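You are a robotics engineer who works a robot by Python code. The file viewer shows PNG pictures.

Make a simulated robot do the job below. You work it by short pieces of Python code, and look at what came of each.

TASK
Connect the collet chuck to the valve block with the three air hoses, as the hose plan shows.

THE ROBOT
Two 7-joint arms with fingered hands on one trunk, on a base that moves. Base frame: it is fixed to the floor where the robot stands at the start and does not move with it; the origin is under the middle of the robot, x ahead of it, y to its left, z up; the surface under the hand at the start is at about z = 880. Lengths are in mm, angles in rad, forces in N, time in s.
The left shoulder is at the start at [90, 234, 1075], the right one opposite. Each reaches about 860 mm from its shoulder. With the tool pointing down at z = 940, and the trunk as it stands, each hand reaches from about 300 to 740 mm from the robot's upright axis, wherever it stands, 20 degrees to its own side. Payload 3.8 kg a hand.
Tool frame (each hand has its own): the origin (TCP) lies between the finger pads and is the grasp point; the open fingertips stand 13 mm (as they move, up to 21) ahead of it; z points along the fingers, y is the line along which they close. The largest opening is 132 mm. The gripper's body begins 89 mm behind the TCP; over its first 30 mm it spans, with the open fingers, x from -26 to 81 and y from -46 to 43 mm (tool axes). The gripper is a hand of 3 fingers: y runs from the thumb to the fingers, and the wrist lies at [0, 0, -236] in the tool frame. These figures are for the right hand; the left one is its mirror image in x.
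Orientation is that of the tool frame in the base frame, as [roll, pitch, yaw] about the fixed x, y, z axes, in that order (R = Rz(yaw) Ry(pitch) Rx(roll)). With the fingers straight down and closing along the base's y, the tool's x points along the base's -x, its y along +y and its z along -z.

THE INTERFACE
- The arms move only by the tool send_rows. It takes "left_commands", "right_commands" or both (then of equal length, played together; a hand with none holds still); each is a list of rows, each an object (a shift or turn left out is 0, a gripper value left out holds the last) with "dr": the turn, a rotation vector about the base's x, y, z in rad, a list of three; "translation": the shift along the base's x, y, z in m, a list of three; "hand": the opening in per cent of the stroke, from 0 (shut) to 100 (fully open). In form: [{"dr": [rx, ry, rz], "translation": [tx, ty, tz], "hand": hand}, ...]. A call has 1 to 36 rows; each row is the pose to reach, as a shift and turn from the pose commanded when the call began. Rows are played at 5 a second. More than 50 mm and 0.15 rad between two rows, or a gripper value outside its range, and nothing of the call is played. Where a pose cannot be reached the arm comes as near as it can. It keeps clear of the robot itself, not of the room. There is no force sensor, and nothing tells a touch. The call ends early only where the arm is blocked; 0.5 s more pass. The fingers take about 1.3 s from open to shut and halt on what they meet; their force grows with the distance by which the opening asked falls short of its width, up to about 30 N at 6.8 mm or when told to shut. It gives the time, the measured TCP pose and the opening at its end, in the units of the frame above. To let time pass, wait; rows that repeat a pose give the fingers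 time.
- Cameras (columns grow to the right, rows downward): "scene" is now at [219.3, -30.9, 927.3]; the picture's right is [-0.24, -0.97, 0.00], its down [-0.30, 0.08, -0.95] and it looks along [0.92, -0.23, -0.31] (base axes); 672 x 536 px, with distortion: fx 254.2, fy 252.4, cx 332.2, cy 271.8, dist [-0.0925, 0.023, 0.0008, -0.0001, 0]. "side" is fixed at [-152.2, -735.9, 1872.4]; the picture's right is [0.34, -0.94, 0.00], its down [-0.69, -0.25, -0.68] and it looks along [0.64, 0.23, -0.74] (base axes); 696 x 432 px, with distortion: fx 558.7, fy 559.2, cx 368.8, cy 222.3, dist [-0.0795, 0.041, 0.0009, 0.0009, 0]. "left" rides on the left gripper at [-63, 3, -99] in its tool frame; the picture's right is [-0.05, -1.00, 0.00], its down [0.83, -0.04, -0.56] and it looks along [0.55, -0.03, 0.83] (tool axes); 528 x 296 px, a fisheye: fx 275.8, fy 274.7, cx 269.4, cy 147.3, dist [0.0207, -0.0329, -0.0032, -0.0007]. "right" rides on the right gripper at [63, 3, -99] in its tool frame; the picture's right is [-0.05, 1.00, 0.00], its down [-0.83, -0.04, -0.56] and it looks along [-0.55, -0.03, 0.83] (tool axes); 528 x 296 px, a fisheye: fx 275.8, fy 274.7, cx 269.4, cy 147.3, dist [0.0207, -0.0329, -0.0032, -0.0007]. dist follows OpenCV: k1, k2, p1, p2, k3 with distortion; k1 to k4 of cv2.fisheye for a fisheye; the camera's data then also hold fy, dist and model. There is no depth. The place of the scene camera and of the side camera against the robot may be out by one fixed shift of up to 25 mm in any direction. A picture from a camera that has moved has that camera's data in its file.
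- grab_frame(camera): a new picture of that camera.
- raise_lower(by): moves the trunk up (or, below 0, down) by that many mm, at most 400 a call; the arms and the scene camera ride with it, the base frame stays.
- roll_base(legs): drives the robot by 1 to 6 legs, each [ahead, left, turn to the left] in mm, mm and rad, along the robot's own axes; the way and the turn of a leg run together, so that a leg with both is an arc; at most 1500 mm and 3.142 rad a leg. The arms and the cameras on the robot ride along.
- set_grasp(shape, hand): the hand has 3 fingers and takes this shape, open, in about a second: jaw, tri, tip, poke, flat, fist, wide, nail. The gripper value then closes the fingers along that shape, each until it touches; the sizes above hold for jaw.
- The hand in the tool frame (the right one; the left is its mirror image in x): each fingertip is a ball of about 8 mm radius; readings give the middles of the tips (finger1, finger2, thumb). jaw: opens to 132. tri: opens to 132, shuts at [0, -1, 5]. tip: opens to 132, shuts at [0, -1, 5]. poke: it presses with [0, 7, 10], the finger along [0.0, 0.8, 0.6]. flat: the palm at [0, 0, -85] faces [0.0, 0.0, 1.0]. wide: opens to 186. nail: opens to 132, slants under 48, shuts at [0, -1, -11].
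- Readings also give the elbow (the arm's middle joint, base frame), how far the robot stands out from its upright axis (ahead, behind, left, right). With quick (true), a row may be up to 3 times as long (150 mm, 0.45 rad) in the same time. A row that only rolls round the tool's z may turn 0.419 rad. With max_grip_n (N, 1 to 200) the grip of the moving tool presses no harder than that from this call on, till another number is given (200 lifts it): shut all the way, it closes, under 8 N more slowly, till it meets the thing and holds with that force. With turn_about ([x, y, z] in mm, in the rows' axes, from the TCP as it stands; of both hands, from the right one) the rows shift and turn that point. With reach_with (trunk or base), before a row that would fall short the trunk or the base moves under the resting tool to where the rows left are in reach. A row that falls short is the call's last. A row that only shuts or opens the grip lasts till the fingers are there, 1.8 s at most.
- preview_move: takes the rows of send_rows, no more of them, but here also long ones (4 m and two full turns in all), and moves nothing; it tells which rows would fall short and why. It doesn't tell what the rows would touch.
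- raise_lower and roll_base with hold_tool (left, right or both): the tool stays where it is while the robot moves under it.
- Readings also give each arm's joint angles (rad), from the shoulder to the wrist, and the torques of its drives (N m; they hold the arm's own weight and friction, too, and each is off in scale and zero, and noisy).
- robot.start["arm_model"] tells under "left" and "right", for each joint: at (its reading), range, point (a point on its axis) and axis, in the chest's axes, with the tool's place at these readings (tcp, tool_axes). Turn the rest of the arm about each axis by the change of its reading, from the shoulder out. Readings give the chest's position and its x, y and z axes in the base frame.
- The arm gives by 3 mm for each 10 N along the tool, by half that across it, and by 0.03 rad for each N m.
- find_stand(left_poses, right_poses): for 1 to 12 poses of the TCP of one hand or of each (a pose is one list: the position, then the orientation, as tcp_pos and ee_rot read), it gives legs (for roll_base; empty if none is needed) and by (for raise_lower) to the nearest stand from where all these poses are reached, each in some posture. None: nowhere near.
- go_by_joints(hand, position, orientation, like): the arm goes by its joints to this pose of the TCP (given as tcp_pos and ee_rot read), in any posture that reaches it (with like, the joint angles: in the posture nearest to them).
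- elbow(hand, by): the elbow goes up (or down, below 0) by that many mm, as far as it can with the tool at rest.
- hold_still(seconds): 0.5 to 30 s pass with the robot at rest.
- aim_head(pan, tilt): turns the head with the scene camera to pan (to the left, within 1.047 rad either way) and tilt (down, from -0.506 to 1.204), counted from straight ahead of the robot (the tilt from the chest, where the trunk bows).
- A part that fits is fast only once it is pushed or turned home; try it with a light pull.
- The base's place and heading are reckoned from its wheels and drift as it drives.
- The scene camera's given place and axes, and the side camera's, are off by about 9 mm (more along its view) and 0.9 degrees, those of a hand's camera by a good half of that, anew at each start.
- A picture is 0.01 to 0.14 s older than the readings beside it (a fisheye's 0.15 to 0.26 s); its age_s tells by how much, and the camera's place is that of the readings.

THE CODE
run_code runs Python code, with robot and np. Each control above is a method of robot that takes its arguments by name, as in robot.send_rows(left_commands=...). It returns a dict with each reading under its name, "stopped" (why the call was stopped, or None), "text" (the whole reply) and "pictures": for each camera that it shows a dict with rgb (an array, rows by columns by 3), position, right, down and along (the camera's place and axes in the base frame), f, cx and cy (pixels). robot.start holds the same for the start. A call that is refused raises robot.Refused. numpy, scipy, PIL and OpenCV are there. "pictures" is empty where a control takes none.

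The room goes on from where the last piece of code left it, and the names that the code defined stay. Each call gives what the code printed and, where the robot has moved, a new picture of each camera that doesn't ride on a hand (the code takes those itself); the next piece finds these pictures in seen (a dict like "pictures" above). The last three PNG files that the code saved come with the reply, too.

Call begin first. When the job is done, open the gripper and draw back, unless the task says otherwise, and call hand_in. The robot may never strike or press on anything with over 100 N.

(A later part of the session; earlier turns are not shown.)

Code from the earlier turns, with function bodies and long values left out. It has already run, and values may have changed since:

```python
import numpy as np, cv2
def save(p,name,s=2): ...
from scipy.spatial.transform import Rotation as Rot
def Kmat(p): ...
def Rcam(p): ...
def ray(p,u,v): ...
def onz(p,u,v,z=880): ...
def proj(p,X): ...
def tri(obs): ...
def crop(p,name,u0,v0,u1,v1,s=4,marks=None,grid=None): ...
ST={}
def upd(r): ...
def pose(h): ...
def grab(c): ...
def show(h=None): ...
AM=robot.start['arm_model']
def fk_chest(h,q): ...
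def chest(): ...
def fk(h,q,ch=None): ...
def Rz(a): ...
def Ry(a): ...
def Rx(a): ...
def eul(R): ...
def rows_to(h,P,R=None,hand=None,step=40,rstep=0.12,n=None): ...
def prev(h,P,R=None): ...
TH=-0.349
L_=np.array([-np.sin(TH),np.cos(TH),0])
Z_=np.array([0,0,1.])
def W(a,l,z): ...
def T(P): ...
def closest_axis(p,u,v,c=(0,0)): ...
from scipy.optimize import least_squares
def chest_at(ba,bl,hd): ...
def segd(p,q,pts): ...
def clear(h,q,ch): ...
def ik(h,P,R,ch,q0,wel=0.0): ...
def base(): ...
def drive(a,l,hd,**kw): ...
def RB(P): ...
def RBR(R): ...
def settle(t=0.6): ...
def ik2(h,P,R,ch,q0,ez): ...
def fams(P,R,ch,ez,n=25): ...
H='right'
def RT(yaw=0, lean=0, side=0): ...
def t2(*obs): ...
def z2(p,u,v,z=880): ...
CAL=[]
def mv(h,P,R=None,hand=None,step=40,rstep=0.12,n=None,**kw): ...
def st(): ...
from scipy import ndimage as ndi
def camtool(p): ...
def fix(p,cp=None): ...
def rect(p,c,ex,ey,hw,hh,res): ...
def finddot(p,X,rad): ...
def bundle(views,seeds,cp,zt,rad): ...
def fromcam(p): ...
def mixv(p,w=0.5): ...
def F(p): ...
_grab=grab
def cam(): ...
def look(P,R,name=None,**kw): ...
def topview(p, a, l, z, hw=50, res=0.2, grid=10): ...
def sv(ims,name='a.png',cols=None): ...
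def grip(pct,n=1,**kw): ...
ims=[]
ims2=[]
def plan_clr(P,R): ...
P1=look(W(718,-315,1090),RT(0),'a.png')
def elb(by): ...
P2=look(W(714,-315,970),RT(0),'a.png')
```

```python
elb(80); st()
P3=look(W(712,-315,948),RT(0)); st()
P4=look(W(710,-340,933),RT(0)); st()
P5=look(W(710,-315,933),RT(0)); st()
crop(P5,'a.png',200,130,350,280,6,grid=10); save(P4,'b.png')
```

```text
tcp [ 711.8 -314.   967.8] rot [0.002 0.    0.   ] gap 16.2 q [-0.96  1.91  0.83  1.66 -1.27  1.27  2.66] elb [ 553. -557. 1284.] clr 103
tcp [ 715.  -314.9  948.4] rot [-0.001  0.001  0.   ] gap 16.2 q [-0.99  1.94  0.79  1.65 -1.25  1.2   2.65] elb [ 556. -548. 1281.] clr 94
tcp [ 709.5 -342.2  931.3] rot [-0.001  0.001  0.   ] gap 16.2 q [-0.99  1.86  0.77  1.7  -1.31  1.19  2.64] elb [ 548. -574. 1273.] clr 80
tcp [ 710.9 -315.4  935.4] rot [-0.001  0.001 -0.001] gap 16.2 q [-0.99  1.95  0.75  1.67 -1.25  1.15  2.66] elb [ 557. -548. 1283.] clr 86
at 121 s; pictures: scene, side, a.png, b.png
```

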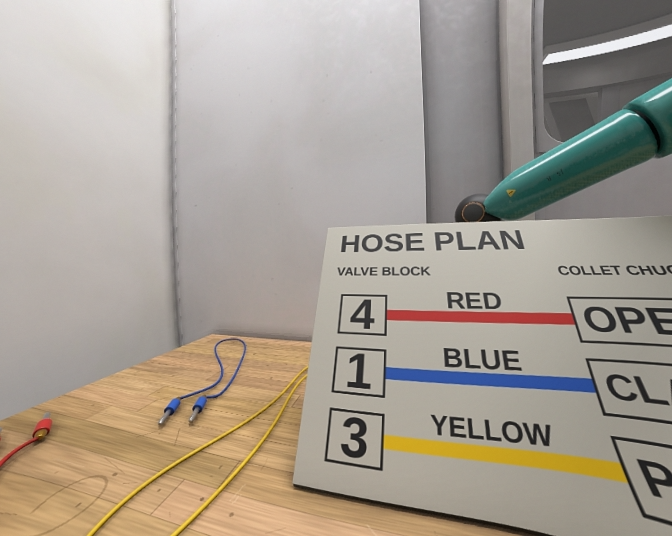

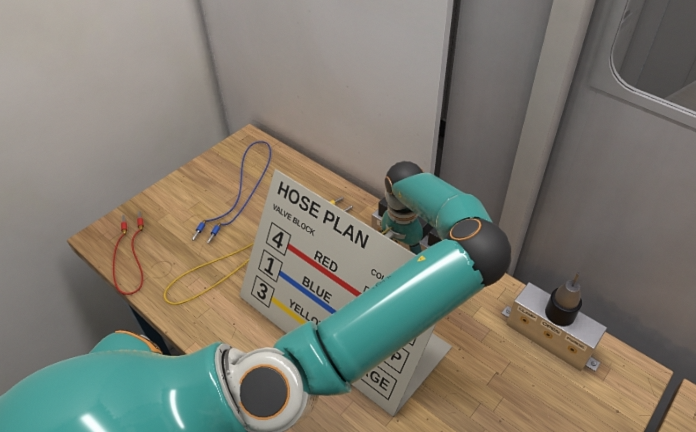

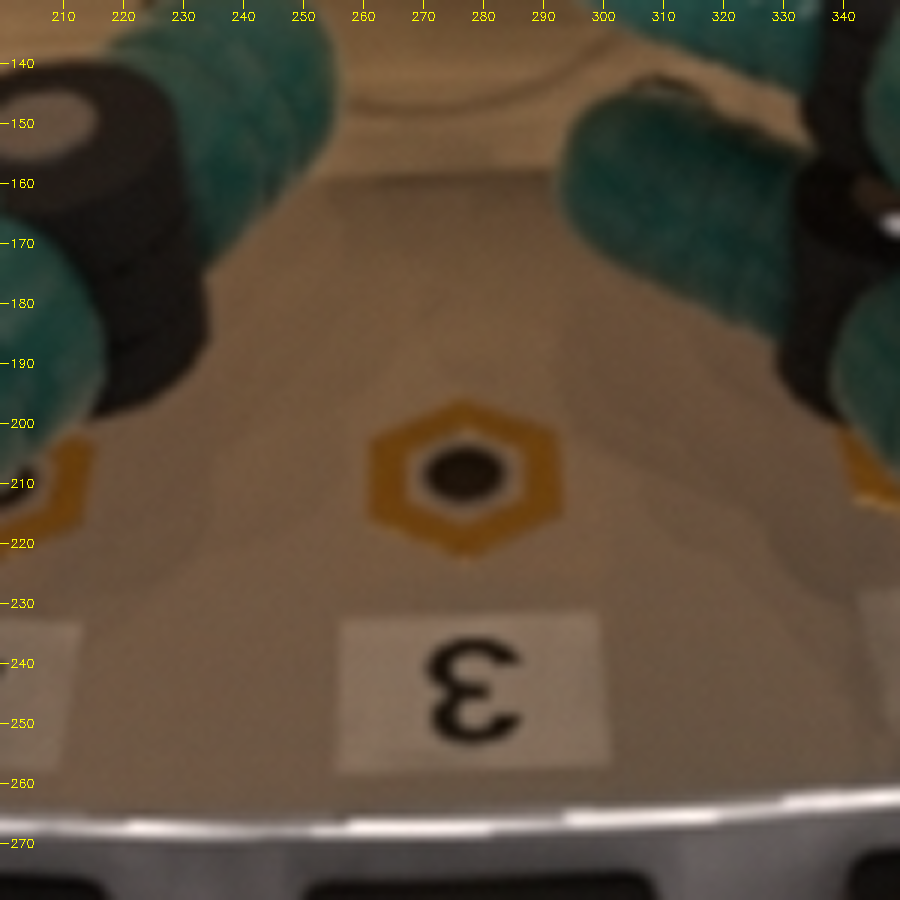

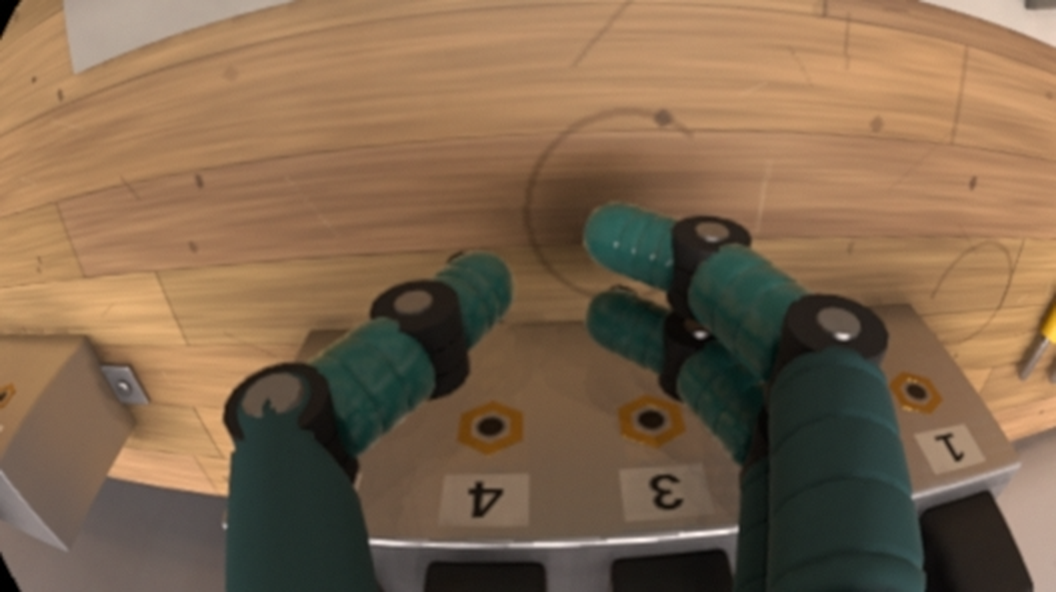

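```python
def findport(p,X,rad=7,dbg=False):
    im,P,uv=rect(p,X,-L_,-Z_,rad+8,rad+8,0.2)
    if uv[...,0].min()<0 or uv[...,0].max()>527 or uv[...,1].min()<0 or uv[...,1].max()>295: return None
    f=im.astype(float); g=f[...,0]
    sm=ndi.gaussian_filter(g,10)-ndi.gaussian_filter(g,30); m=40
    sub=sm[m:-m,m:-m]; i,j=np.unravel_index(sub.argmin(),sub.shape); i+=m; j+=m
    Y,X_=np.indices(g.shape)
    for it in range(4):
        r=np.hypot(Y-i,X_-j)*0.2; ring=(r>5.5)&(r<7.5)
        if (f[...,0]<f[...,1])[r<7].mean()>0.01: return None
        lo=g[r<1.5].mean(); hi=np.median(g[ring])
        if lo>0.75*hi or np.percentile(g[ring],5)<0.6*hi: return None
        w=np.clip((lo+0.75*(hi-lo)-g)/(0.5*(hi-lo)),0,1)*(r<6)
        i=(w*Y).sum()/w.sum(); j=(w*X_).sum()/w.sum()
    Xp=P[0,0]+(-L_)*j*0.2+(-Z_)*i*0.2
    if dbg: print('dia',2*np.sqrt(w.sum()/np.pi)*0.2)
    return proj(p,Xp)[0]
def triport(views,X,rad=7):
    obs=[]
    for p in views:
        uv=findport(p,X,rad)
        if uv is not None: obs.append((p,uv[0],uv[1]))
    if len(obs)<2: return None,len(obs)
    return tri(obs)
VS=[P1,P2,P3,P4,P5]
for k in range(5):
    X,e=triport(VS,W(760,-226-45*k,925),10)
    print(k+1,None if X is None else T(X).round(1),e)
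findport(P5,W(760,-316,925),10,True)
def faceview(p,a,l,z,hw=150,hh=55,res=0.25):
    im,_,_=rect(p,W(a,l,z),-L_,-Z_,hw,hh,res); return im
sv([faceview(p,762,-315,930) for p in (P1,P4,P5)],cols=1)
```

```text
1 [ 755.7 -224.7  929.6] [0.1, 0.1]
2 None 1
3 [ 755.2 -314.8  930.9] [0.2, 0.2, 0.4, 0.6, 0.6]
4 [ 755.3 -359.7  930.1] [0.2, 0.2]
5 [ 755.4 -404.8  930.4] [0.3, 0.3]
dia 7.4266611887291125
at 121 s; pictures: a.png
```

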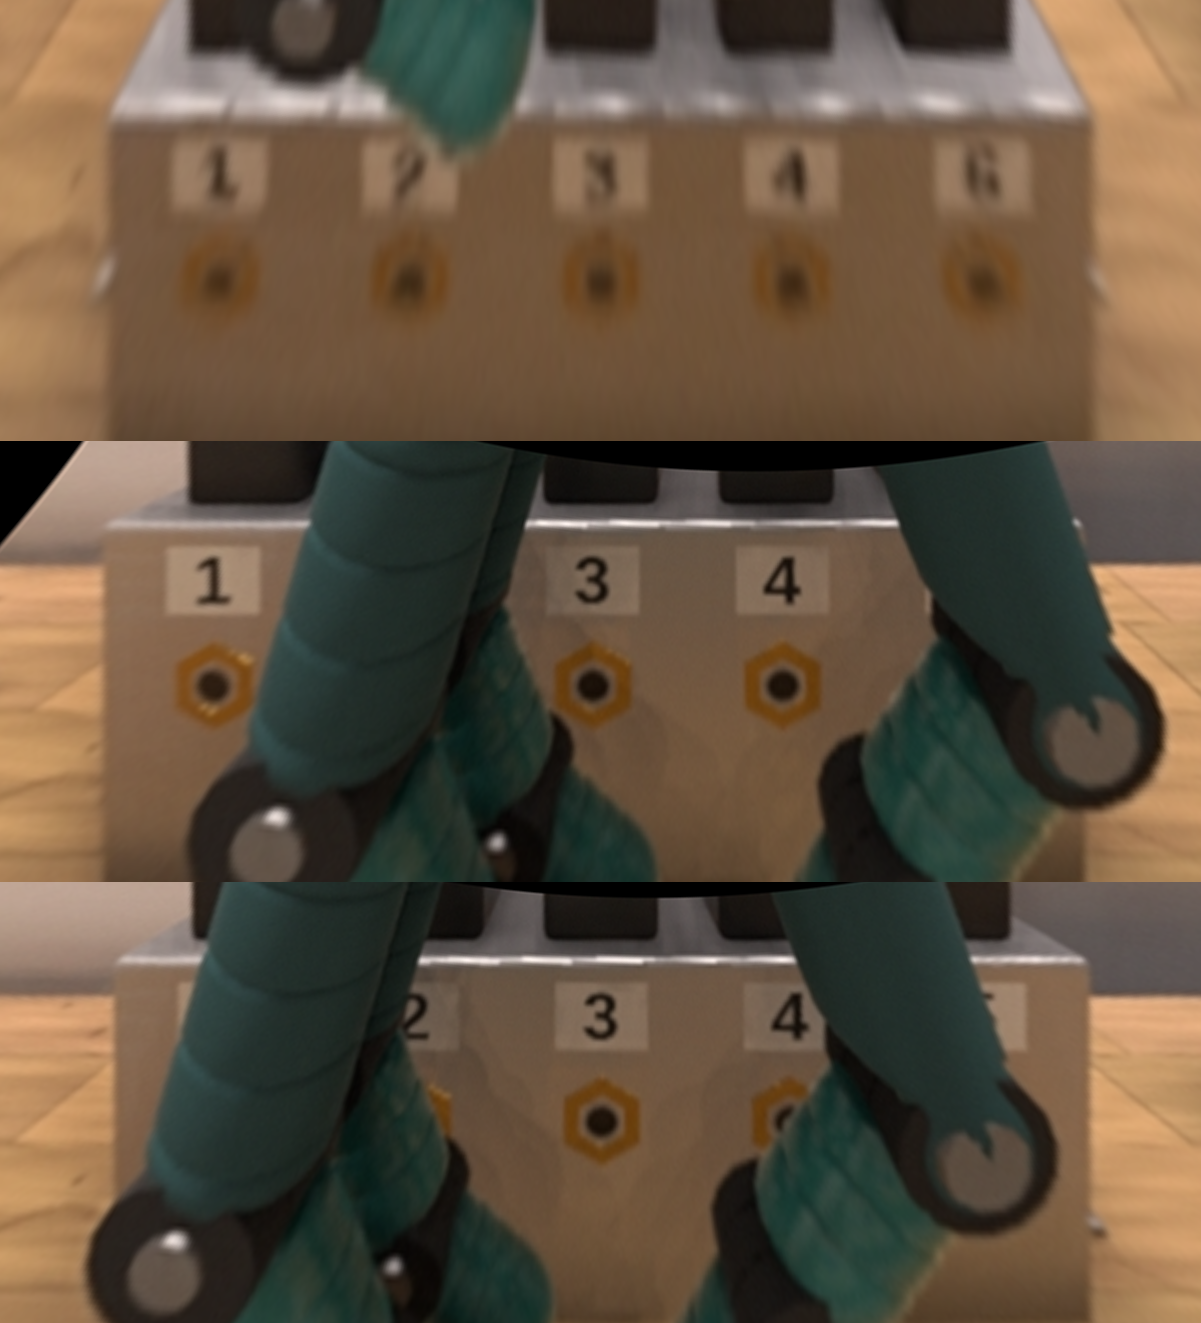

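```python
PORT={k+1:W(755.3,-224.8-45*k,930.3) for k in range(5)}; ZT=880.5
mv(H,W(715,-315,1100),RT(0)); st()
drive(77,-20,1.0); settle(); st()
mv(H,W(750,-80,1040),RT(-0.1)); elb(80); st()
Y1=look(W(765,-90,970),RT(-0.2),hand=22); st()
Y2=look(W(765,-90,935),RT(-0.2),'b.png'); st()
sv([topview(p,780,-75,887) for p in(Y1,Y2)])
```

```text
tcp [ 713.6 -311.9 1101.4] rot [-0.001  0.001 -0.002] gap 16.2 q [-0.68  1.89  0.96  1.54 -1.26  1.71  2.65] elb [ 553. -557. 1286.] clr 157
base [ 73.959 -25.443   1.006]
tcp [ 719.5  -37.2 1101.5] rot [-0.002  0.     0.   ] gap 16.2 q [-0.68  1.89  0.96  1.54 -1.26  1.71  2.65] elb [ 559. -282. 1287.] clr 152
tcp [ 749.9  -79.6 1038.1] rot [ 0.002 -0.003 -0.101] gap 16.2 q [-0.86  1.82  0.95  1.52 -1.3   1.55  2.61] elb [ 550. -304. 1273.] clr 131
tcp [766.3 -91.8 967.8] rot [-0.005  0.006 -0.198] gap 29.4 q [-0.86  1.87  0.71  1.47 -1.23  1.32  2.62] elb [ 554. -291. 1273.] clr 110
tcp [765.4 -89.3 937.8] rot [ 0.001 -0.004 -0.206] gap 29.6 q [-0.9   1.91  0.62  1.49 -1.2   1.18  2.63] elb [ 562. -283. 1274.] clr 100
at 130 s; pictures: scene, side, b.png, a.png
```

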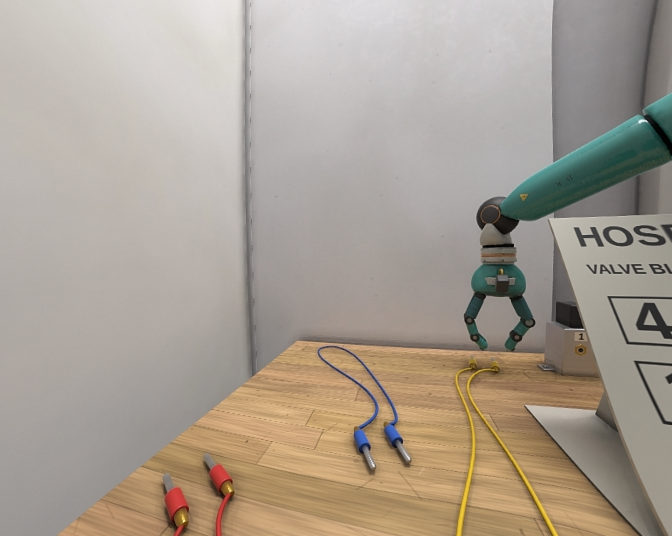

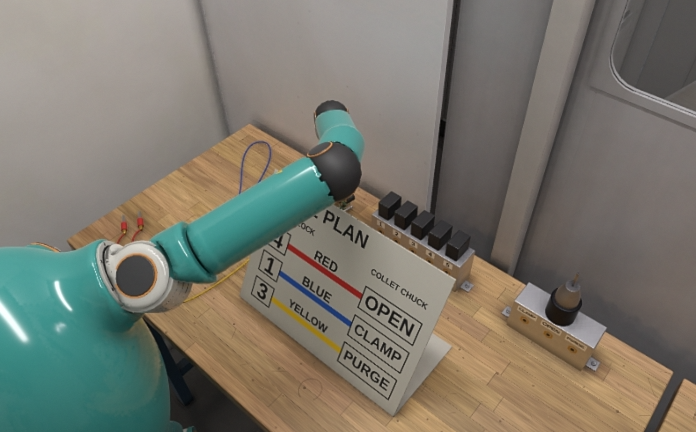

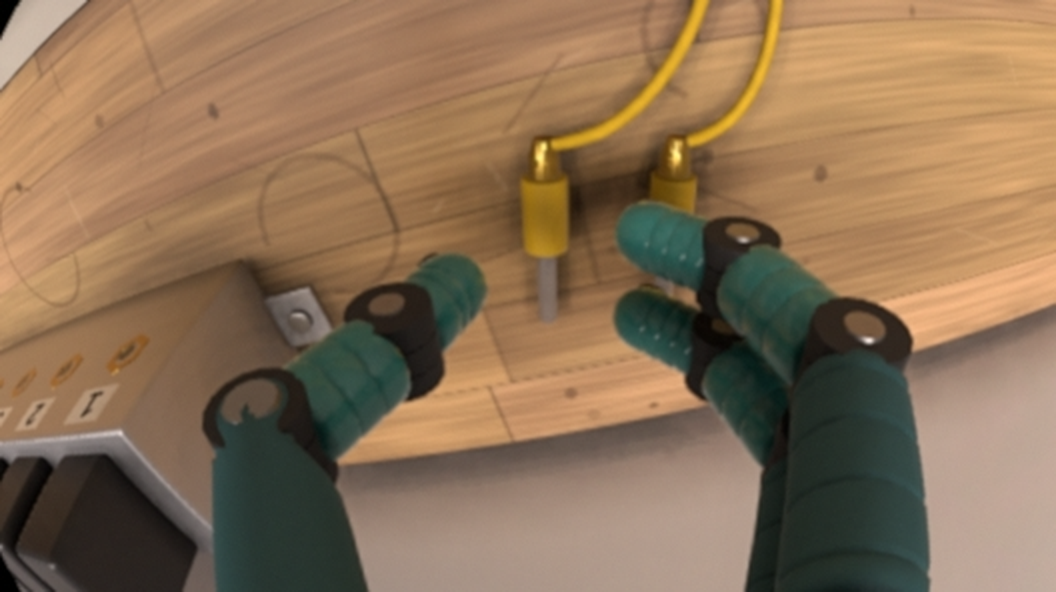

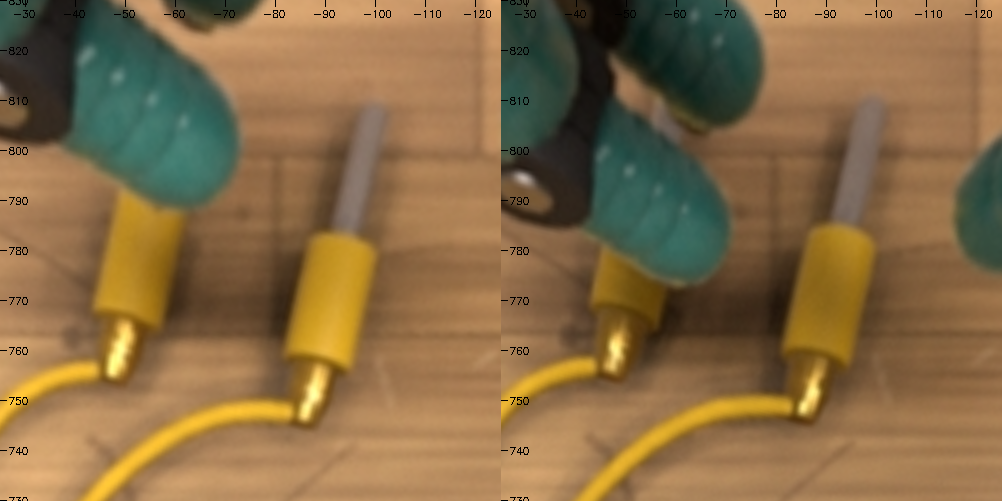

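```python
DIM=dict(Lb=24.,rb=6.5,Ls=27.5,rs=3.0,rt=2.0)
def chan(p,col):
    f=ndi.gaussian_filter(p['rgb'].astype(float),(0.5,0.5,0)); R,G,B=f[...,0],f[...,1],f[...,2]; S=R+G+B+20
    body={'y':(G-B)/S,'b':(B-R)/S,'r':(R-G)/S}[col]
    stem=(B-R)/S
    fing=(G>R*1.08)&(G>B*0.9)
    return body,stem,ndi.binary_dilation(fing,iterations=3)
def samp(im,uv): return ndi.map_coordinates(im,[uv[...,1],uv[...,0]],order=1,mode='nearest')
def sil(p,c,d,D):
    # returns points, outward 3D directions, kind
    v=p['position']-c; e=np.cross(d,v); e/=np.linalg.norm(e); up=np.cross(e,d); dist=v@up
    P=[];N=[];K=[]; h=D['Lb']/2
    def side(r,ss,k):
        ca=r/dist; sa=np.sqrt(1-ca*ca)
        for sg in(1,-1):
            n=sg*sa*e+ca*up
            for s in ss: P.append(c+d*s+r*n);N.append(n);K.append(k)
    side(D['rb'],np.linspace(-h+3,h-2,9),0)
    side(D['rs'],np.linspace(h+10,h+D['Ls']-6,7),1)
    for a in np.linspace(-0.9,0.9,7):
        P.append(c+d*h+D['rb']*(np.cos(a)*up+np.sin(a)*e)); N.append(d+np.sin(a)*e*0.5);K.append(2)
    for a in(-0.4,0,0.4):
        P.append(c+d*(h+D['Ls'])+D['rt']*(np.cos(a)*up+np.sin(a)*e)); N.append(d+np.sin(a)*e*0.5);K.append(3)
    return np.array(P),np.array(N),np.array(K)
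def edges(p,col,c,d,D,rng_):
    body,stem,fing=p.setdefault('ch'+col,chan(p,col))
    P,N,K=sil(p,c,d,D); uv=proj(p,P); n=proj(p,P+0.3*N)-uv; n/=np.linalg.norm(n,axis=1)[:,None]
    ts=np.arange(-rng_,rng_+.01,0.1); E=np.zeros_like(uv); w=np.zeros(len(uv))
    for i in range(len(uv)):
        im=body if K[i] in(0,2) else stem; L=uv[i]+ts[:,None]*n[i]
        g=samp(im,L-0.8*n[i])-samp(im,L+0.8*n[i]); j=g.argmax()
        m=(g>0.7*g[j]); lab,_=ndi.label(m); m=lab==lab[j]
        t=(ts[m]*(g[m]-0.7*g[j])).sum()/max((g[m]-0.7*g[j]).sum(),1e-9) if g[j]>0 else 0
        E[i]=uv[i]+t*n[i]
        ok=g[j]>(0.03 if K[i] in(0,2) else 0.02) and 0<j<len(ts)-1 and samp(fing.astype(float),E[i][None])[0]<0.3 and 2<E[i,0]<525 and 2<E[i,1]<293
        w[i]=ok
    return E,n,w,K
def dirv(yaw,pitch=0): return Rz(TH+yaw)@np.array([np.cos(pitch),0,np.sin(pitch)])
def fit_table(views,col,a,l,yaw,dims=False,z=None):
    x=np.array([a,l,yaw]+([DIM[k] for k in('rb','Ls','rs')]+[ZT+6.5] if dims else []),float)
    def un(x):
        D=dict(DIM); zz=z or ZT+DIM['rb']
        if dims: D.update(rb=x[3],Ls=x[4],rs=x[5]); zz=x[6]
        return W(x[0],x[1],zz),dirv(x[2]),D
    for rg in(6,4,2.5,2):
        Es=[edges(p,col,*un(x),rg) for p in views]
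        def f(y): return np.concatenate([w*((proj(p,sil(p,*un(y))[0])-E)*n).sum(1) for p,(E,n,w,K) in zip(views,Es)]+[(y-x)*0.01])
        s=least_squares(f,x,loss='soft_l1',f_scale=0.4); x=s.x
    print('fit',x.round(3),'rms',np.sqrt((s.fun**2).sum()/sum(e[2].sum() for e in Es)).round(2),'n',[np.bincount(e[3],e[2]).astype(int).tolist() for e in Es])
    return x,un(x)
def overlay(p,c,d,D=None,s=6,hw=55,extra=()):
    D=D or DIM; h=D['Lb']/2; m=proj(p,c+d*10)[0]; u0=int(np.clip(m[0]-hw,0,528-2*hw)); v0=int(np.clip(m[1]-hw,0,296-2*hw))
    im=cv2.resize(p['rgb'][v0:v0+2*hw,u0:u0+2*hw],None,fx=s,fy=s,interpolation=cv2.INTER_CUBIC)
    im=np.clip(im*(200/np.percentile(im,99)),0,255).astype(np.uint8).copy()
    e=np.cross(d,Z_); e/=np.linalg.norm(e); up=np.cross(e,d); an=np.linspace(0,2*np.pi,40)[:,None]
    tp=lambda X:((proj(p,X)-[u0,v0]+.5)*s)
    for ss,r in[(-h,D['rb']),(h,D['rb']),(h+D['Ls'],D['rt'])]:
        for q in tp(c+d*ss+r*(np.cos(an)*e+np.sin(an)*up)): cv2.circle(im,tuple(int(k) for k in q),1,(255,0,255),-1)
    for q in tp(sil(p,c,d,D)[0]): cv2.circle(im,tuple(int(k) for k in q),1,(0,255,255),-1)
    for X in extra: cv2.drawMarker(im,tuple(int(k) for k in tp(X)[0]),(0,255,0),cv2.MARKER_CROSS,14,1)
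    return im
x,(c,d,D)=fit_table([Y1,Y2],'y',770,-91,-0.22,dims=True)
sv([overlay(p,c,d,D) for p in(Y1,Y2)],'a.png')
V=[F(CAL[i]) for i in(2,3,4,6)]
x2,(c,d,D)=fit_table(V,'b',535,98.5,np.pi+0.45,dims=True)
sv([overlay(p,c,d,D,s=6,hw=30) for p in V],'b.png')
```

```text
fit [767.016 -90.041  -0.22    6.725  28.249   3.093 890.646] rms 0.63 n [[18, 14, 6, 3], [17, 14, 7, 3]]
fit [535.384  99.393   3.572   6.389  27.231   2.343 885.356] rms 0.28 n [[18, 14, 7, 3], [18, 14, 7, 3], [18, 14, 7, 3], [18, 14, 7, 3]]
at 130 s; pictures: a.png, b.png
```

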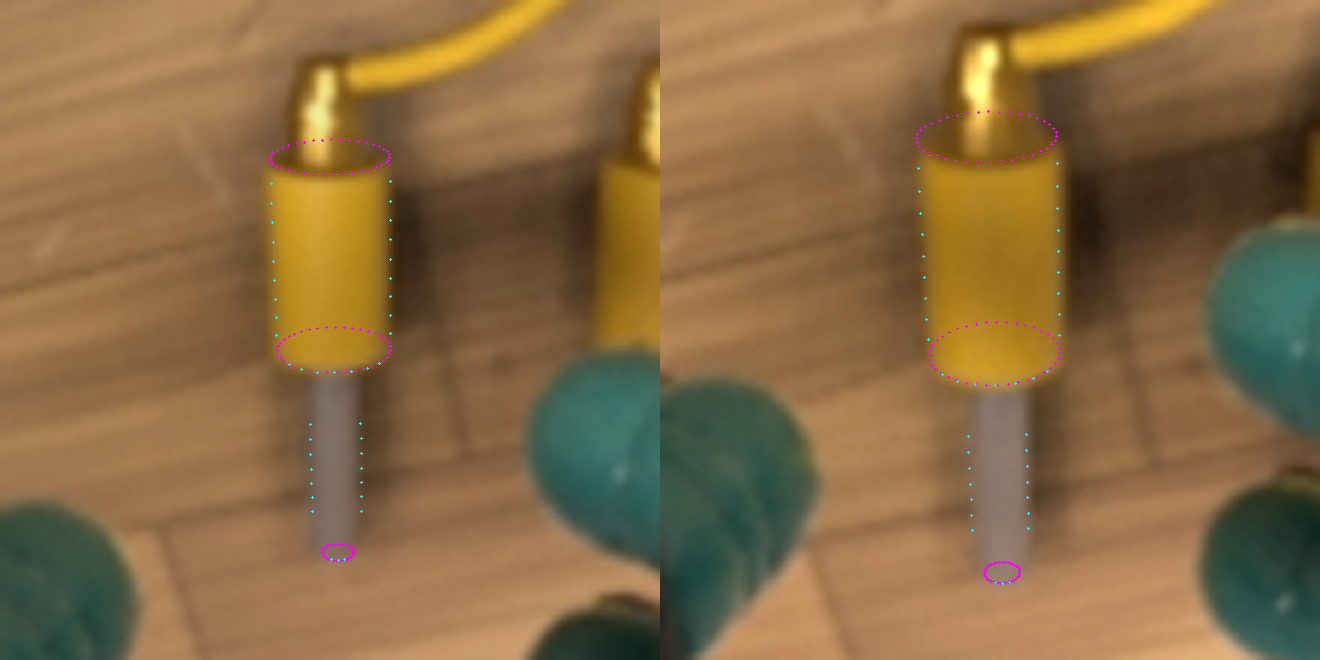

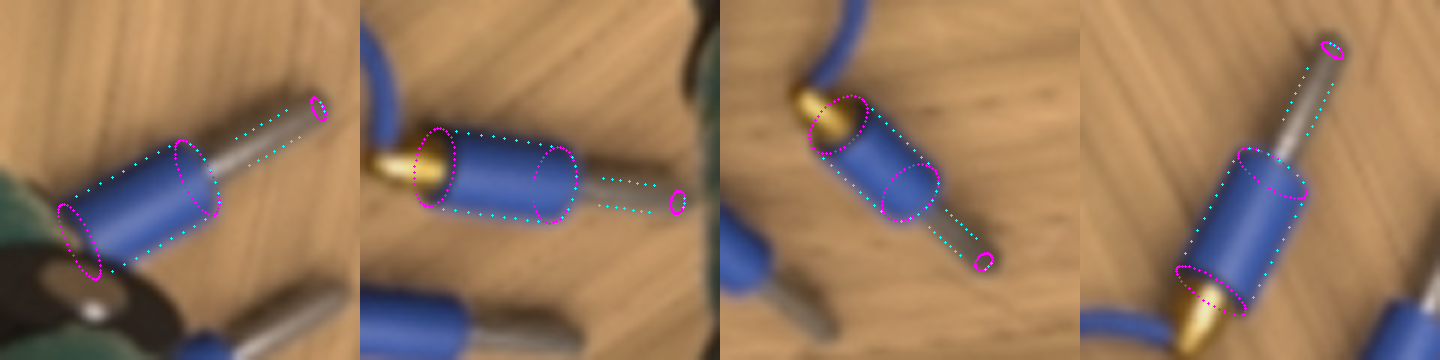

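```python
DIM.update(rb=6.6,Ls=28.,rs=3.0)
def rel(dP,dR=None,hand=None,step=40,n=None,**kw):
    dP=np.array(dP,float); rv=np.zeros(3) if dR is None else Rot.from_matrix(dR).as_rotvec()
    n=n or int(max(1,np.ceil(np.linalg.norm(dP)/step),np.ceil(np.linalg.norm(rv)/0.12)))
    rows=[{'translation':list(dP*i/n/1000),'dr':list(rv*i/n),**({} if hand is None else {'hand':hand})} for i in range(1,n+1)]
    return upd(robot.send_rows(right_commands=rows,**kw))
def goto_from(p,P,R,**kw):
    rel(P-p['tcp'],R@p['Rt'].T,**kw); settle(0.7); return cam()
def tl(p,X): return p['Rt'].T@(X-p['tcp'])
def approach(p,col,guess,z,delta=4.,lat=0.):
    x,(c,d,D)=fit_table([p],col,*guess)
    R=RT(x[2]); P=c-delta*d+R[:,1]*lat; P[2]=z
    q=goto_from(p,P,R,step=12)
    x,(c,d,D)=fit_table([q],col,*x)
    print('plug in tool',tl(q,c).round(1),'dir',(q['Rt'].T@d).round(3),'tcp z',q['tcp'][2].round(1)); st()
    return q,x,c,d
q,x,c,d=approach(Y2,'y',(769,-90,-0.22),912)
i1=overlay(q,c,d)
q,x,c,d=approach(q,'y',x,897)
sv([i1,overlay(q,c,d)]); save(q,'b.png')
```

```text
fit [769.254 -90.652  -0.209] rms 0.43 n [[17, 14, 7, 3]]
fit [768.13  -90.854  -0.217] rms 0.66 n [[14, 14, 7, 3]]
plug in tool [-5.8 -0.6 24.4] dir [-1.    -0.012 -0.002] tcp z 911.5
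tcp [762.4 -89.9 910.3] rot [ 0.006  0.003 -0.205] gap 29.6 q [-0.95  1.98  0.52  1.48 -1.1   1.05  2.6 ] elb [ 562. -266. 1282.] clr 93
fit [768.13  -90.854  -0.217] rms 0.66 n [[14, 14, 7, 3]]
fit [769.193 -90.624  -0.219] rms 0.65 n [[16, 14, 7, 3]]
plug in tool [-4.7 -0.6 11.8] dir [-1.    -0.004  0.002] tcp z 898.9
tcp [764.3 -89.5 898. ] rot [-0.002 -0.003 -0.214] gap 29.6 q [-0.99  2.02  0.5   1.46 -1.06  0.99  2.59] elb [ 567. -256. 1286.] clr 91
at 133 s; pictures: scene, side, a.png, b.png
```

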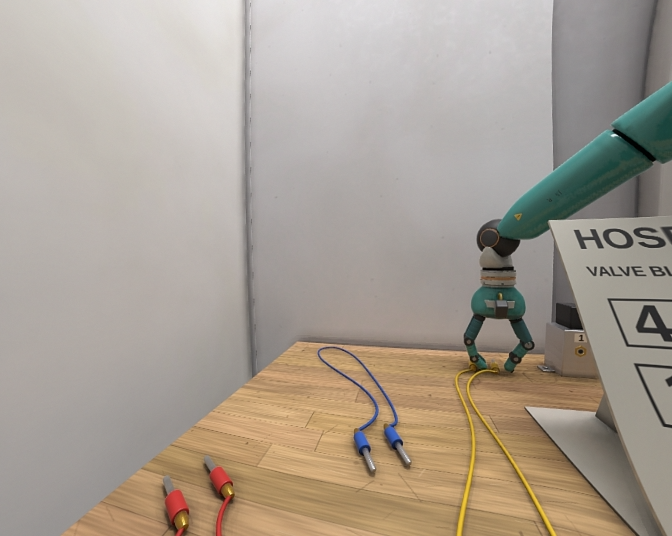

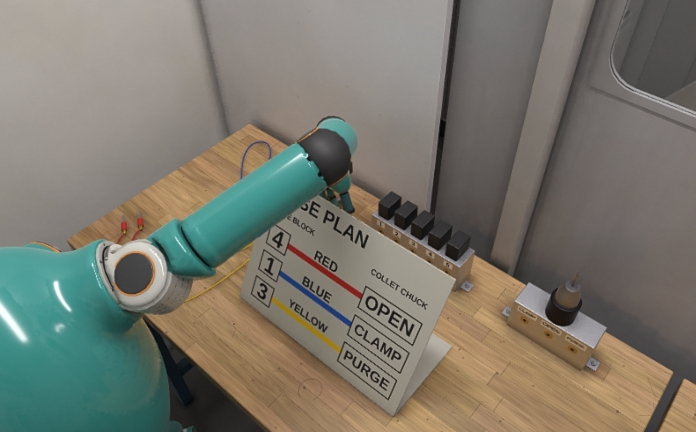

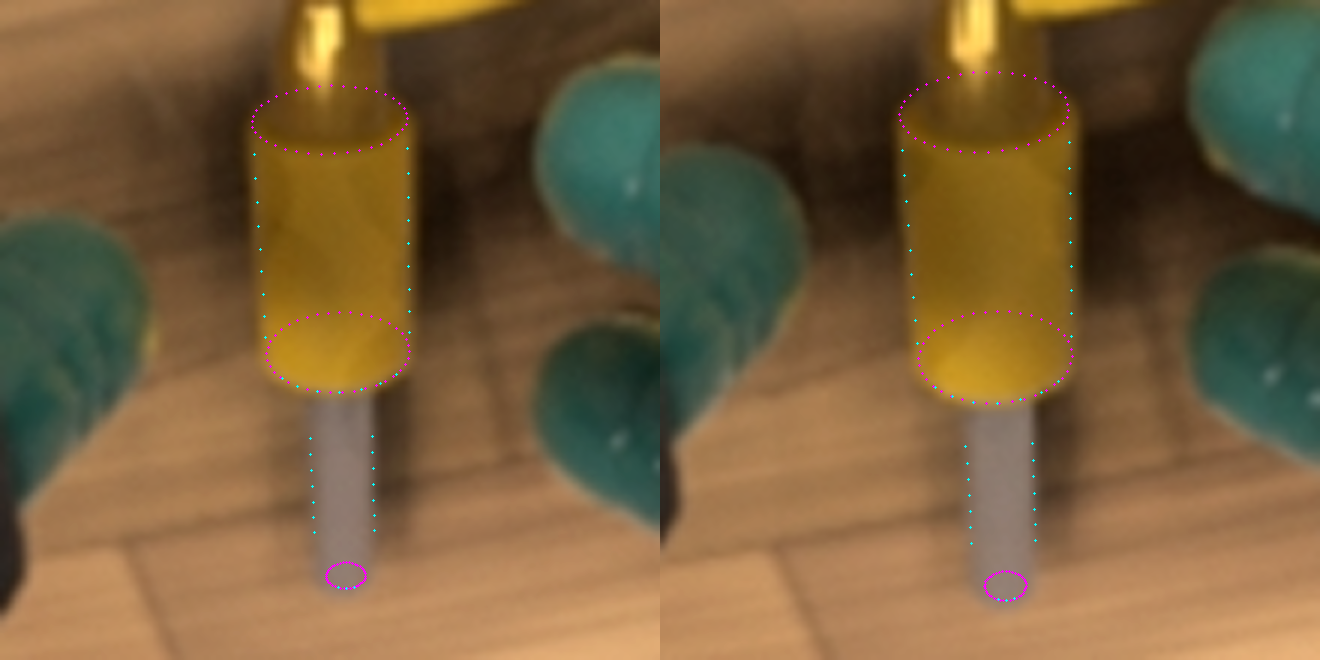

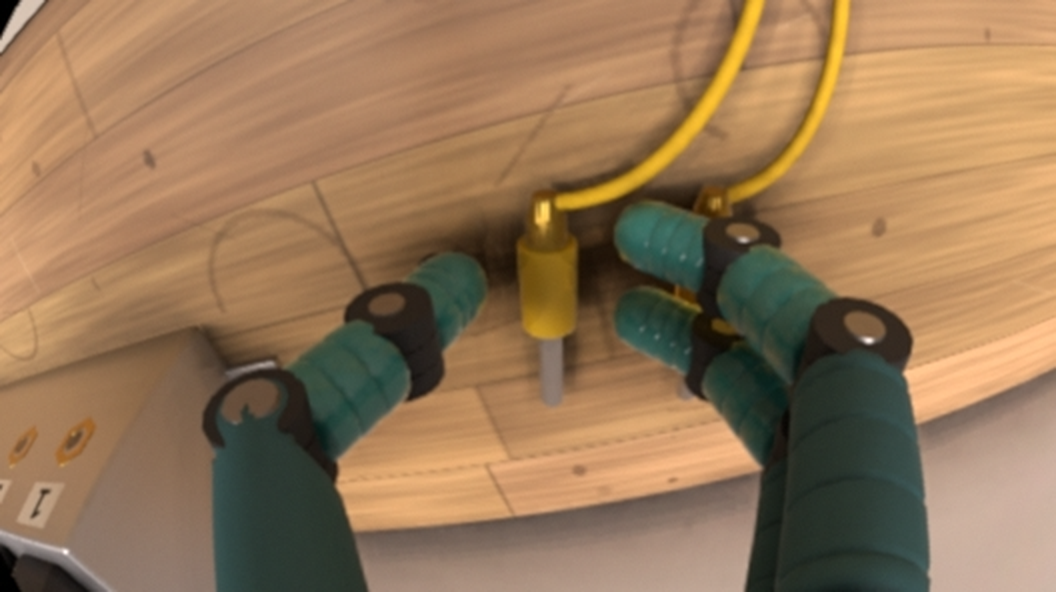

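```python
DIM.update(rb=7.0,Ls=28.5,rs=3.0)
q,x,c,d=approach(q,'y',x,894,delta=3.5)
i1=overlay(q,c,d)
grip(0,max_grip_n=7); settle(0.6); print(ST['right_finger_gap'],ST['right_fingertips'])
g1=cam(); x,(c,d,D)=fit_table([g1],'y',*x); i2=overlay(g1,c,d); print(tl(g1,c),g1['Rt'].T@d)
sv([i1,i2])
```

```text
fit [769.184 -89.649  -0.251] rms 0.5 n [[15, 14, 6, 3]]
fit [769.054 -89.646  -0.252] rms 0.43 n [[14, 14, 5, 3]]
plug in tool [-3.4 -0.1  7.1] dir [-1.    -0.003  0.002] tcp z 894.6
tcp [765.9 -89.4 894.1] rot [-0.003 -0.002 -0.25 ] gap 29.6 q [-0.96  2.06  0.42  1.46 -1.01  0.95  2.6 ] elb [ 570. -248. 1287.] clr 92
8.6 [[11.7, 12.5, 4.8], [-12.2, 12.7, 5.0], [0.2, -13.2, 4.3]]
fit [769.147 -89.338  -0.215] rms 0.57 n [[6, 14, 6, 3]]
[-3.338  0.397  7.409] [-0.999  0.034  0.002]
at 136 s; pictures: scene, side, a.png
```

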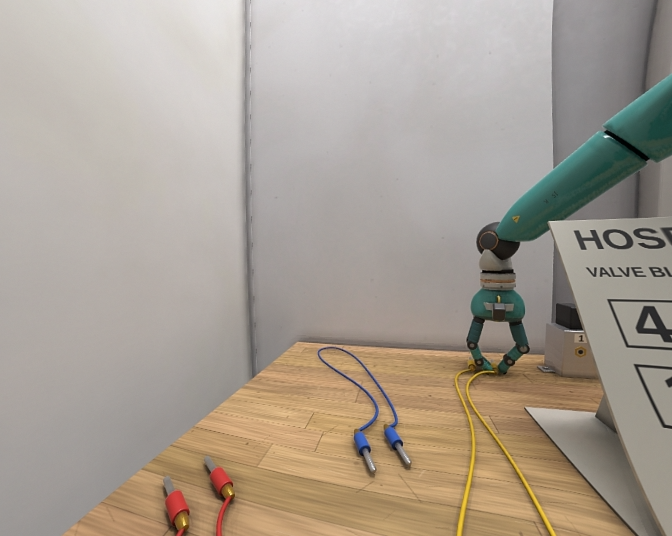

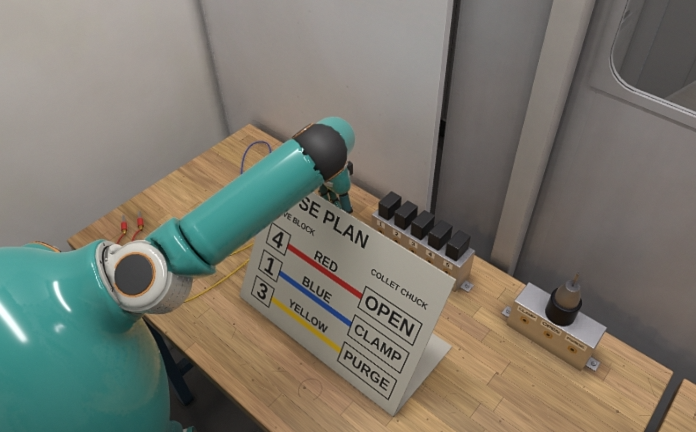

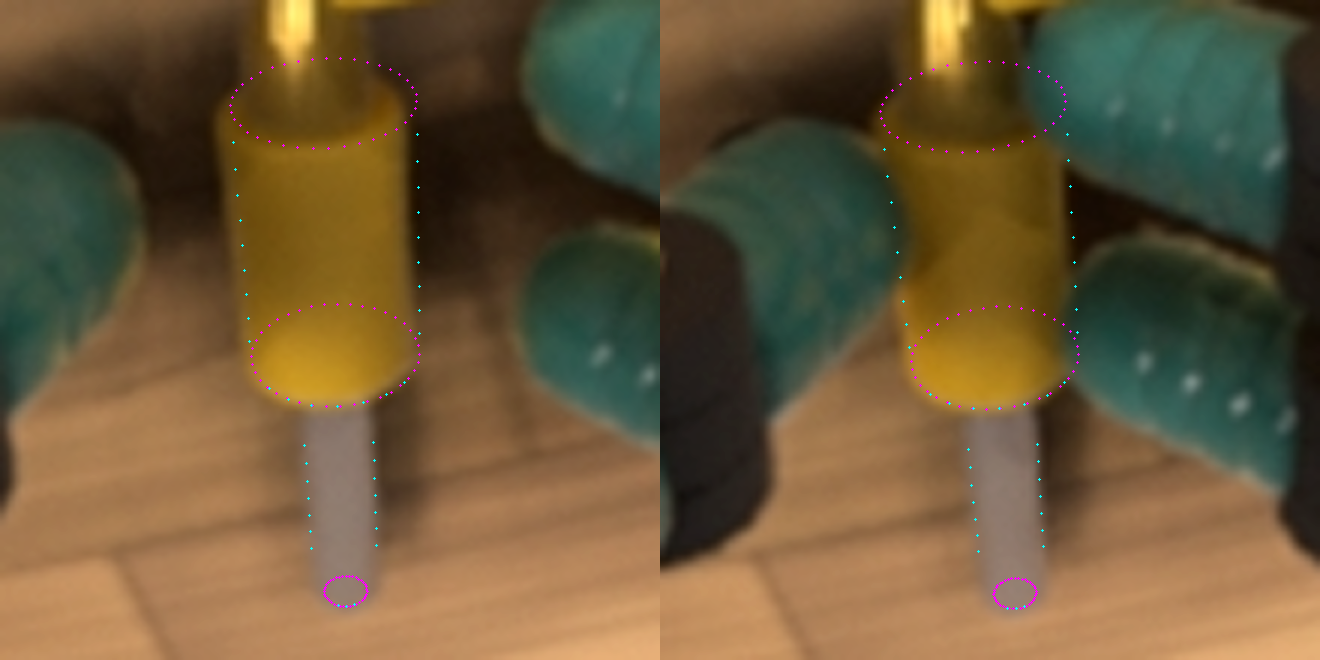

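```python
grip(0,max_grip_n=20); settle(0.6); print(ST['right_finger_gap'],ST['right_fingertips'])
g2=cam()
rel([0,0,30],step=8); settle(0.7); print(ST['right_finger_gap'],ST['right_fingertips']); st()
g3=cam()
def zoomc(p,u0=225,v0=80,w=100,h=140,s=5):
    im=cv2.resize(p['rgb'][v0:v0+h,u0:u0+w],None,fx=s,fy=s,interpolation=cv2.INTER_CUBIC)
    return np.clip(im*(220/np.percentile(im,99)),0,255).astype(np.uint8)
sv([zoomc(p) for p in(g1,g2,g3)])
```

```text
8.1 [[11.7, 10.8, 5.0], [-12.2, 12.7, 5.0], [-0.4, -11.1, 3.2]]
8.5 [[11.7, 10.8, 5.0], [-12.2, 12.7, 5.0], [-0.4, -11.1, 3.2]]
tcp [765.1 -88.6 923.3] rot [-0.003 -0.002 -0.25 ] gap 8.5 q [-0.81  1.99  0.39  1.47 -1.09  1.07  2.64] elb [ 560. -267. 1289.] clr 101
at 140 s; pictures: scene, side, a.png
```

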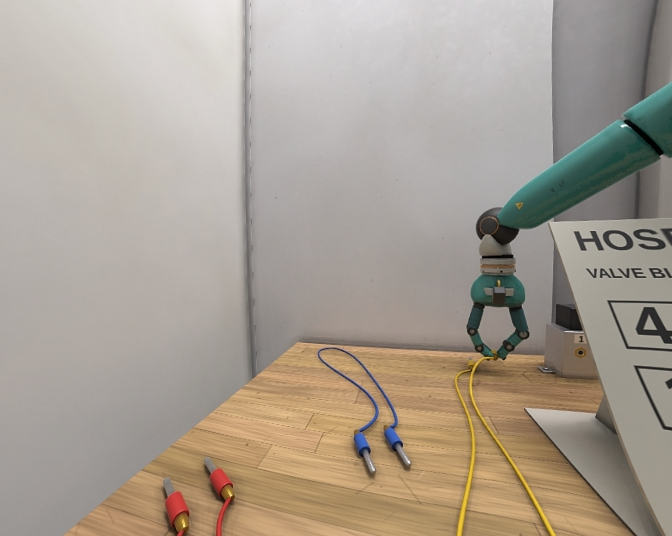

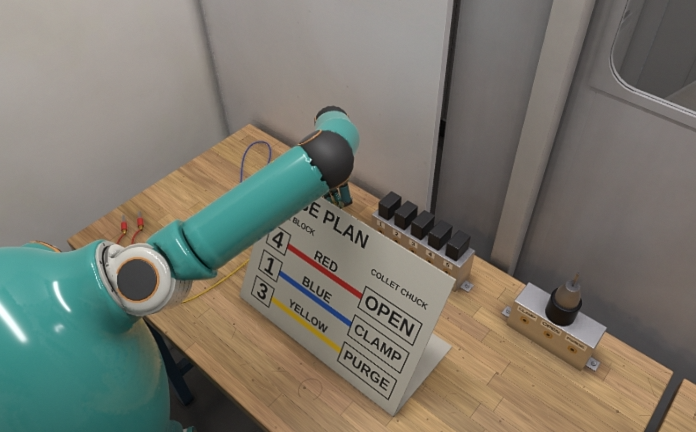

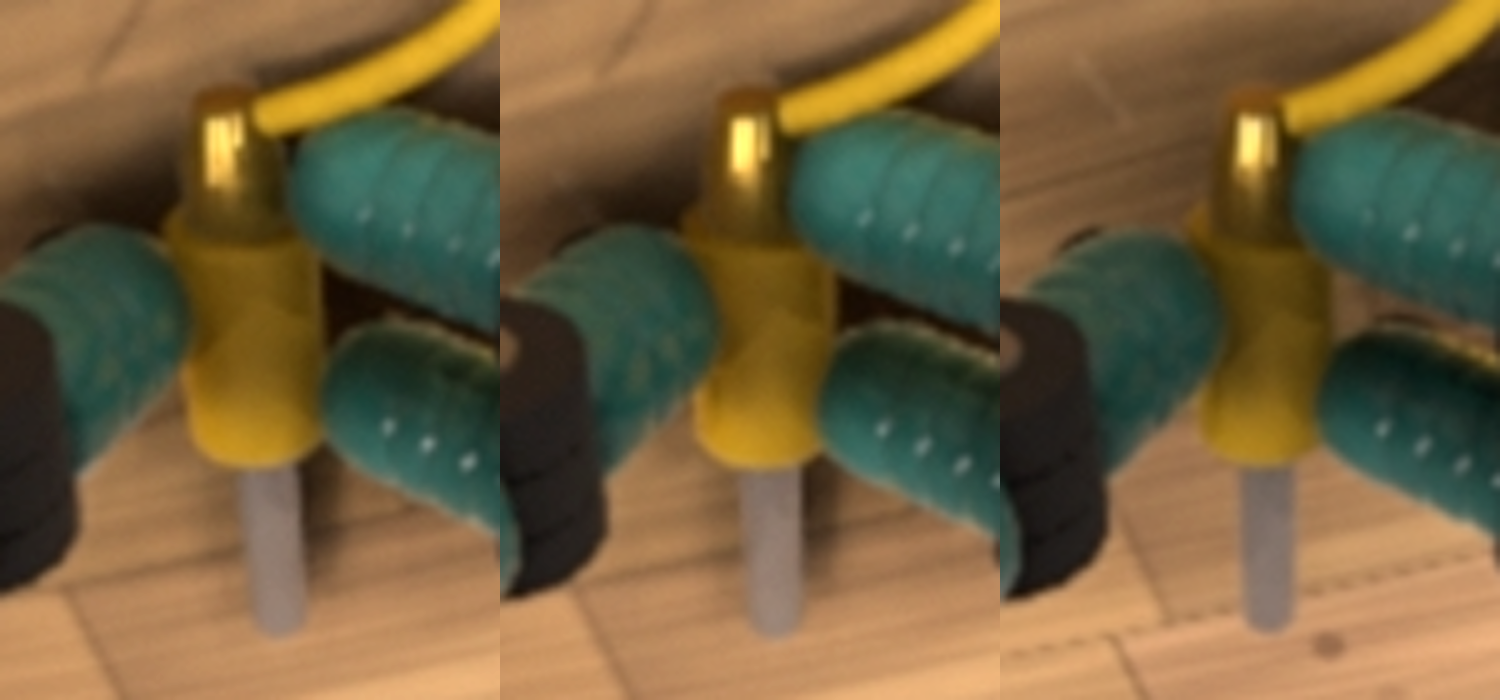

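```python
def edges(p,col,c,d,D,rng_):
    if 'ch'+col not in p: p['ch'+col]=chan(p,col); p['lg']=[np.sqrt(ndi.gaussian_filter(p['rgb'][...,k].astype(float),0.5)+5) for k in range(3)]
    body,stem,fing=p['ch'+col]
    P,N,K=sil(p,c,d,D); uv=proj(p,P); n=proj(p,P+0.3*N)-uv; n/=np.linalg.norm(n,axis=1)[:,None]
    ts=np.arange(-rng_,rng_+.01,0.1); E=np.zeros_like(uv); w=np.zeros(len(uv))
    for i in range(len(uv)):
        L=uv[i]+ts[:,None]*n[i]
        if K[i] in(0,2):
            g=np.sqrt(sum((samp(ch,L-0.8*n[i])-samp(ch,L+0.8*n[i]))**2 for ch in p['lg'])); th=0.6
        else:
            g=samp(stem,L-0.8*n[i])-samp(stem,L+0.8*n[i]); th=0.02
        j=g.argmax(); m=(g>0.7*g[j]); lab,_=ndi.label(m); m=lab==lab[j]
        t=(ts[m]*(g[m]-0.7*g[j])).sum()/max((g[m]-0.7*g[j]).sum(),1e-9) if g[j]>0 else 0
        E[i]=uv[i]+t*n[i]
        w[i]=g[j]>th and 0<j<len(ts)-1 and samp(fing.astype(float),E[i][None])[0]<0.3 and 2<E[i,0]<525 and 2<E[i,1]<293
    return E,n,w,K
x_,_=fit_table([Y2],'y',769,-90,-0.22,dims=False)
def fit_dims(p,col,x):
    x=np.r_[x[:3],7,28.5,3.]
    un=lambda x:(W(x[0],x[1],ZT+6.7),dirv(x[2]),dict(DIM,rb=x[3],Ls=x[4],rs=x[5]))
    for rg in(4,2.5,2):
        E,n,w,K=edges(p,col,*un(x),rg)
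        s=least_squares(lambda y:np.r_[w*((proj(p,sil(p,*un(y))[0])-E)*n).sum(1),(y-x)*.01],x,loss='soft_l1',f_scale=.4); x=s.x
    print(x,np.sqrt((s.fun**2).sum()/w.sum()))
for p in(Y1,Y2,q): fit_dims(p,'y',x_)
def hand_un(p,x):
    d=np.array([-np.cos(x[3])*np.cos(x[4]),np.sin(x[3])*np.cos(x[4]),-np.sin(x[4])])
    return p['tcp']+p['Rt']@x[:3],p['Rt']@d,DIM
def fit_hand(p,col,x0,sz=0.5,sp=0.03,use=(0,1,2,3)):
    x=np.array(x0,float)
    for rg in(6,4,2.5,2):
        E,n,w,K=edges(p,col,*hand_un(p,x),rg); w=w*np.isin(K,use)
        s=least_squares(lambda y:np.r_[w*((proj(p,sil(p,*hand_un(p,y))[0])-E)*n).sum(1)/0.5,(y[2]-x0[2])/sz,(y[4]-x0[4])/sp,(y-x)*.01],x,loss='soft_l1',f_scale=1,x_scale=[1,1,1,.03,.03]); x=s.x
    c,d,_=hand_un(p,x); tip=tl(p,c+d*(12+DIM['Ls']))
    print('hand fit',x.round(3),'tip',tip.round(2),'rms',(0.5*np.sqrt((s.fun**2).sum()/w.sum())).round(2),np.bincount(K,w).astype(int))
    return x
```

```text
Traceback (most recent call last):
  File "code33", line 18, in <module>
    x_,_=fit_table([Y2],'y',769,-90,-0.22,dims=False)
         ~~~~~~~~~^^^^^^^^^^^^^^^^^^^^^^^^^^^^^^^^^^^
  File "code29", line 47, in fit_table
    Es=[edges(p,col,*un(x),rg) for p in views]
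        ~~~~~^^^^^^^^^^^^^^^^^
  File "code33", line 10, in edges
    g=np.sqrt(sum((samp(ch,L-0.8*n[i])-samp(ch,L+0.8*n[i]))**2 for ch in p['lg'])); th=0.6
                                                                         ~^^^^^^
KeyError: 'lg'
at 140 s; pictures: none, as the robot has not moved
```

```python
for p in(Y1,Y2,q,g1): p.pop('chy',None)
x_,_=fit_table([Y2],'y',769,-90,-0.22,dims=False)
def fit_dims(p,col,x):
    x=np.r_[x[:3],7,28.5,3.]
    un=lambda x:(W(x[0],x[1],ZT+6.7),dirv(x[2]),dict(DIM,rb=x[3],Ls=x[4],rs=x[5]))
    for rg in(4,2.5,2):
        E,n,w,K=edges(p,col,*un(x),rg)
        s=least_squares(lambda y:np.r_[w*((proj(p,sil(p,*un(y))[0])-E)*n).sum(1),(y-x)*.01],x,loss='soft_l1',f_scale=.4); x=s.x
    print(x,np.sqrt((s.fun**2).sum()/w.sum()))
for p in(Y1,Y2,q): fit_dims(p,'y',x_)
def hand_un(p,x):
    d=np.array([-np.cos(x[3])*np.cos(x[4]),np.sin(x[3])*np.cos(x[4]),-np.sin(x[4])])
    return p['tcp']+p['Rt']@x[:3],p['Rt']@d,DIM
def fit_hand(p,col,x0,sz=0.5,sp=0.03,use=(0,1,2,3)):
    x=np.array(x0,float)
    for rg in(6,4,2.5,2):
        E,n,w,K=edges(p,col,*hand_un(p,x),rg); w=w*np.isin(K,use)
        s=least_squares(lambda y:np.r_[w*((proj(p,sil(p,*hand_un(p,y))[0])-E)*n).sum(1)/0.5,(y[2]-x0[2])/sz,(y[4]-x0[4])/sp,(y-x)*.01],x,loss='soft_l1',f_scale=1,x_scale=[1,1,1,.03,.03]); x=s.x
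    c,d,_=hand_un(p,x); tip=tl(p,c+d*(12+DIM['Ls']))
    print('hand fit',x.round(3),'tip',tip.round(2),'rms',(0.5*np.sqrt((s.fun**2).sum()/w.sum())).round(2),np.bincount(K,w).astype(int))
    return x
```

```text
fit [769.074 -90.047  -0.226] rms 0.29 n [[18, 14, 7, 3]]
[768.302 -90.549  -0.225   6.861  28.669   3.065] 0.19742166772925296
[769.126 -90.055  -0.227   7.034  29.103   3.235] 0.1509945616428828
[768.919 -90.432  -0.225   7.136  29.197   3.211] 0.28682477420121116
at 140 s; pictures: none, as the robot has not moved
```

```python
DIM.update(rb=7.0,Ls=29.,rs=3.1)
xh=fit_hand(g2,'y',[-3.3,0.4,7.2,0,0]); xh=fit_hand(g3,'y',[-3.3,0.4,7.2,0,0])
mv(H,W(740,-90,1000),RT(-0.1),step=25)
mv(H,W(712,-100,1090),RT(0),step=25); st()
drive(77,-225,1.0); settle(); st()
p=cam(); xh=fit_hand(p,'y',[-3.3,0.4,7.2,0,0]); sv([overlay(g3,*hand_un(g3,xh)),overlay(p,*hand_un(p,xh))]); save(p,'b.png')
```

```text
hand fit [-3.24   1.095  6.984  0.008  0.002] tip [-44.24   1.4    6.91] rms 0.31 [ 4 14  6  3]
hand fit [-2.931  0.737  7.496 -0.    -0.011] tip [-43.93   0.72   7.96] rms 0.49 [ 3 14  6  3]
tcp [ 709.9 -101.1 1088.2] rot [-0.004  0.004  0.002] gap 8.5 q [-0.53  1.65  0.96  1.67 -1.41  1.88  2.62] elb [ 547. -335. 1231.] clr 107
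base [  80.78  -228.129    1.003]
tcp [ 715.1 -303.  1088. ] rot [-0.004  0.003  0.003] gap 8.5 q [-0.53  1.66  0.96  1.67 -1.41  1.88  2.62] elb [ 547. -537. 1230.] clr 108
hand fit [-2.395  0.962  7.237  0.124 -0.   ] tip [-43.08   6.01   7.24] rms 0.38 [4 0 5 0]
at 145 s; pictures: scene, side, a.png, b.png
```

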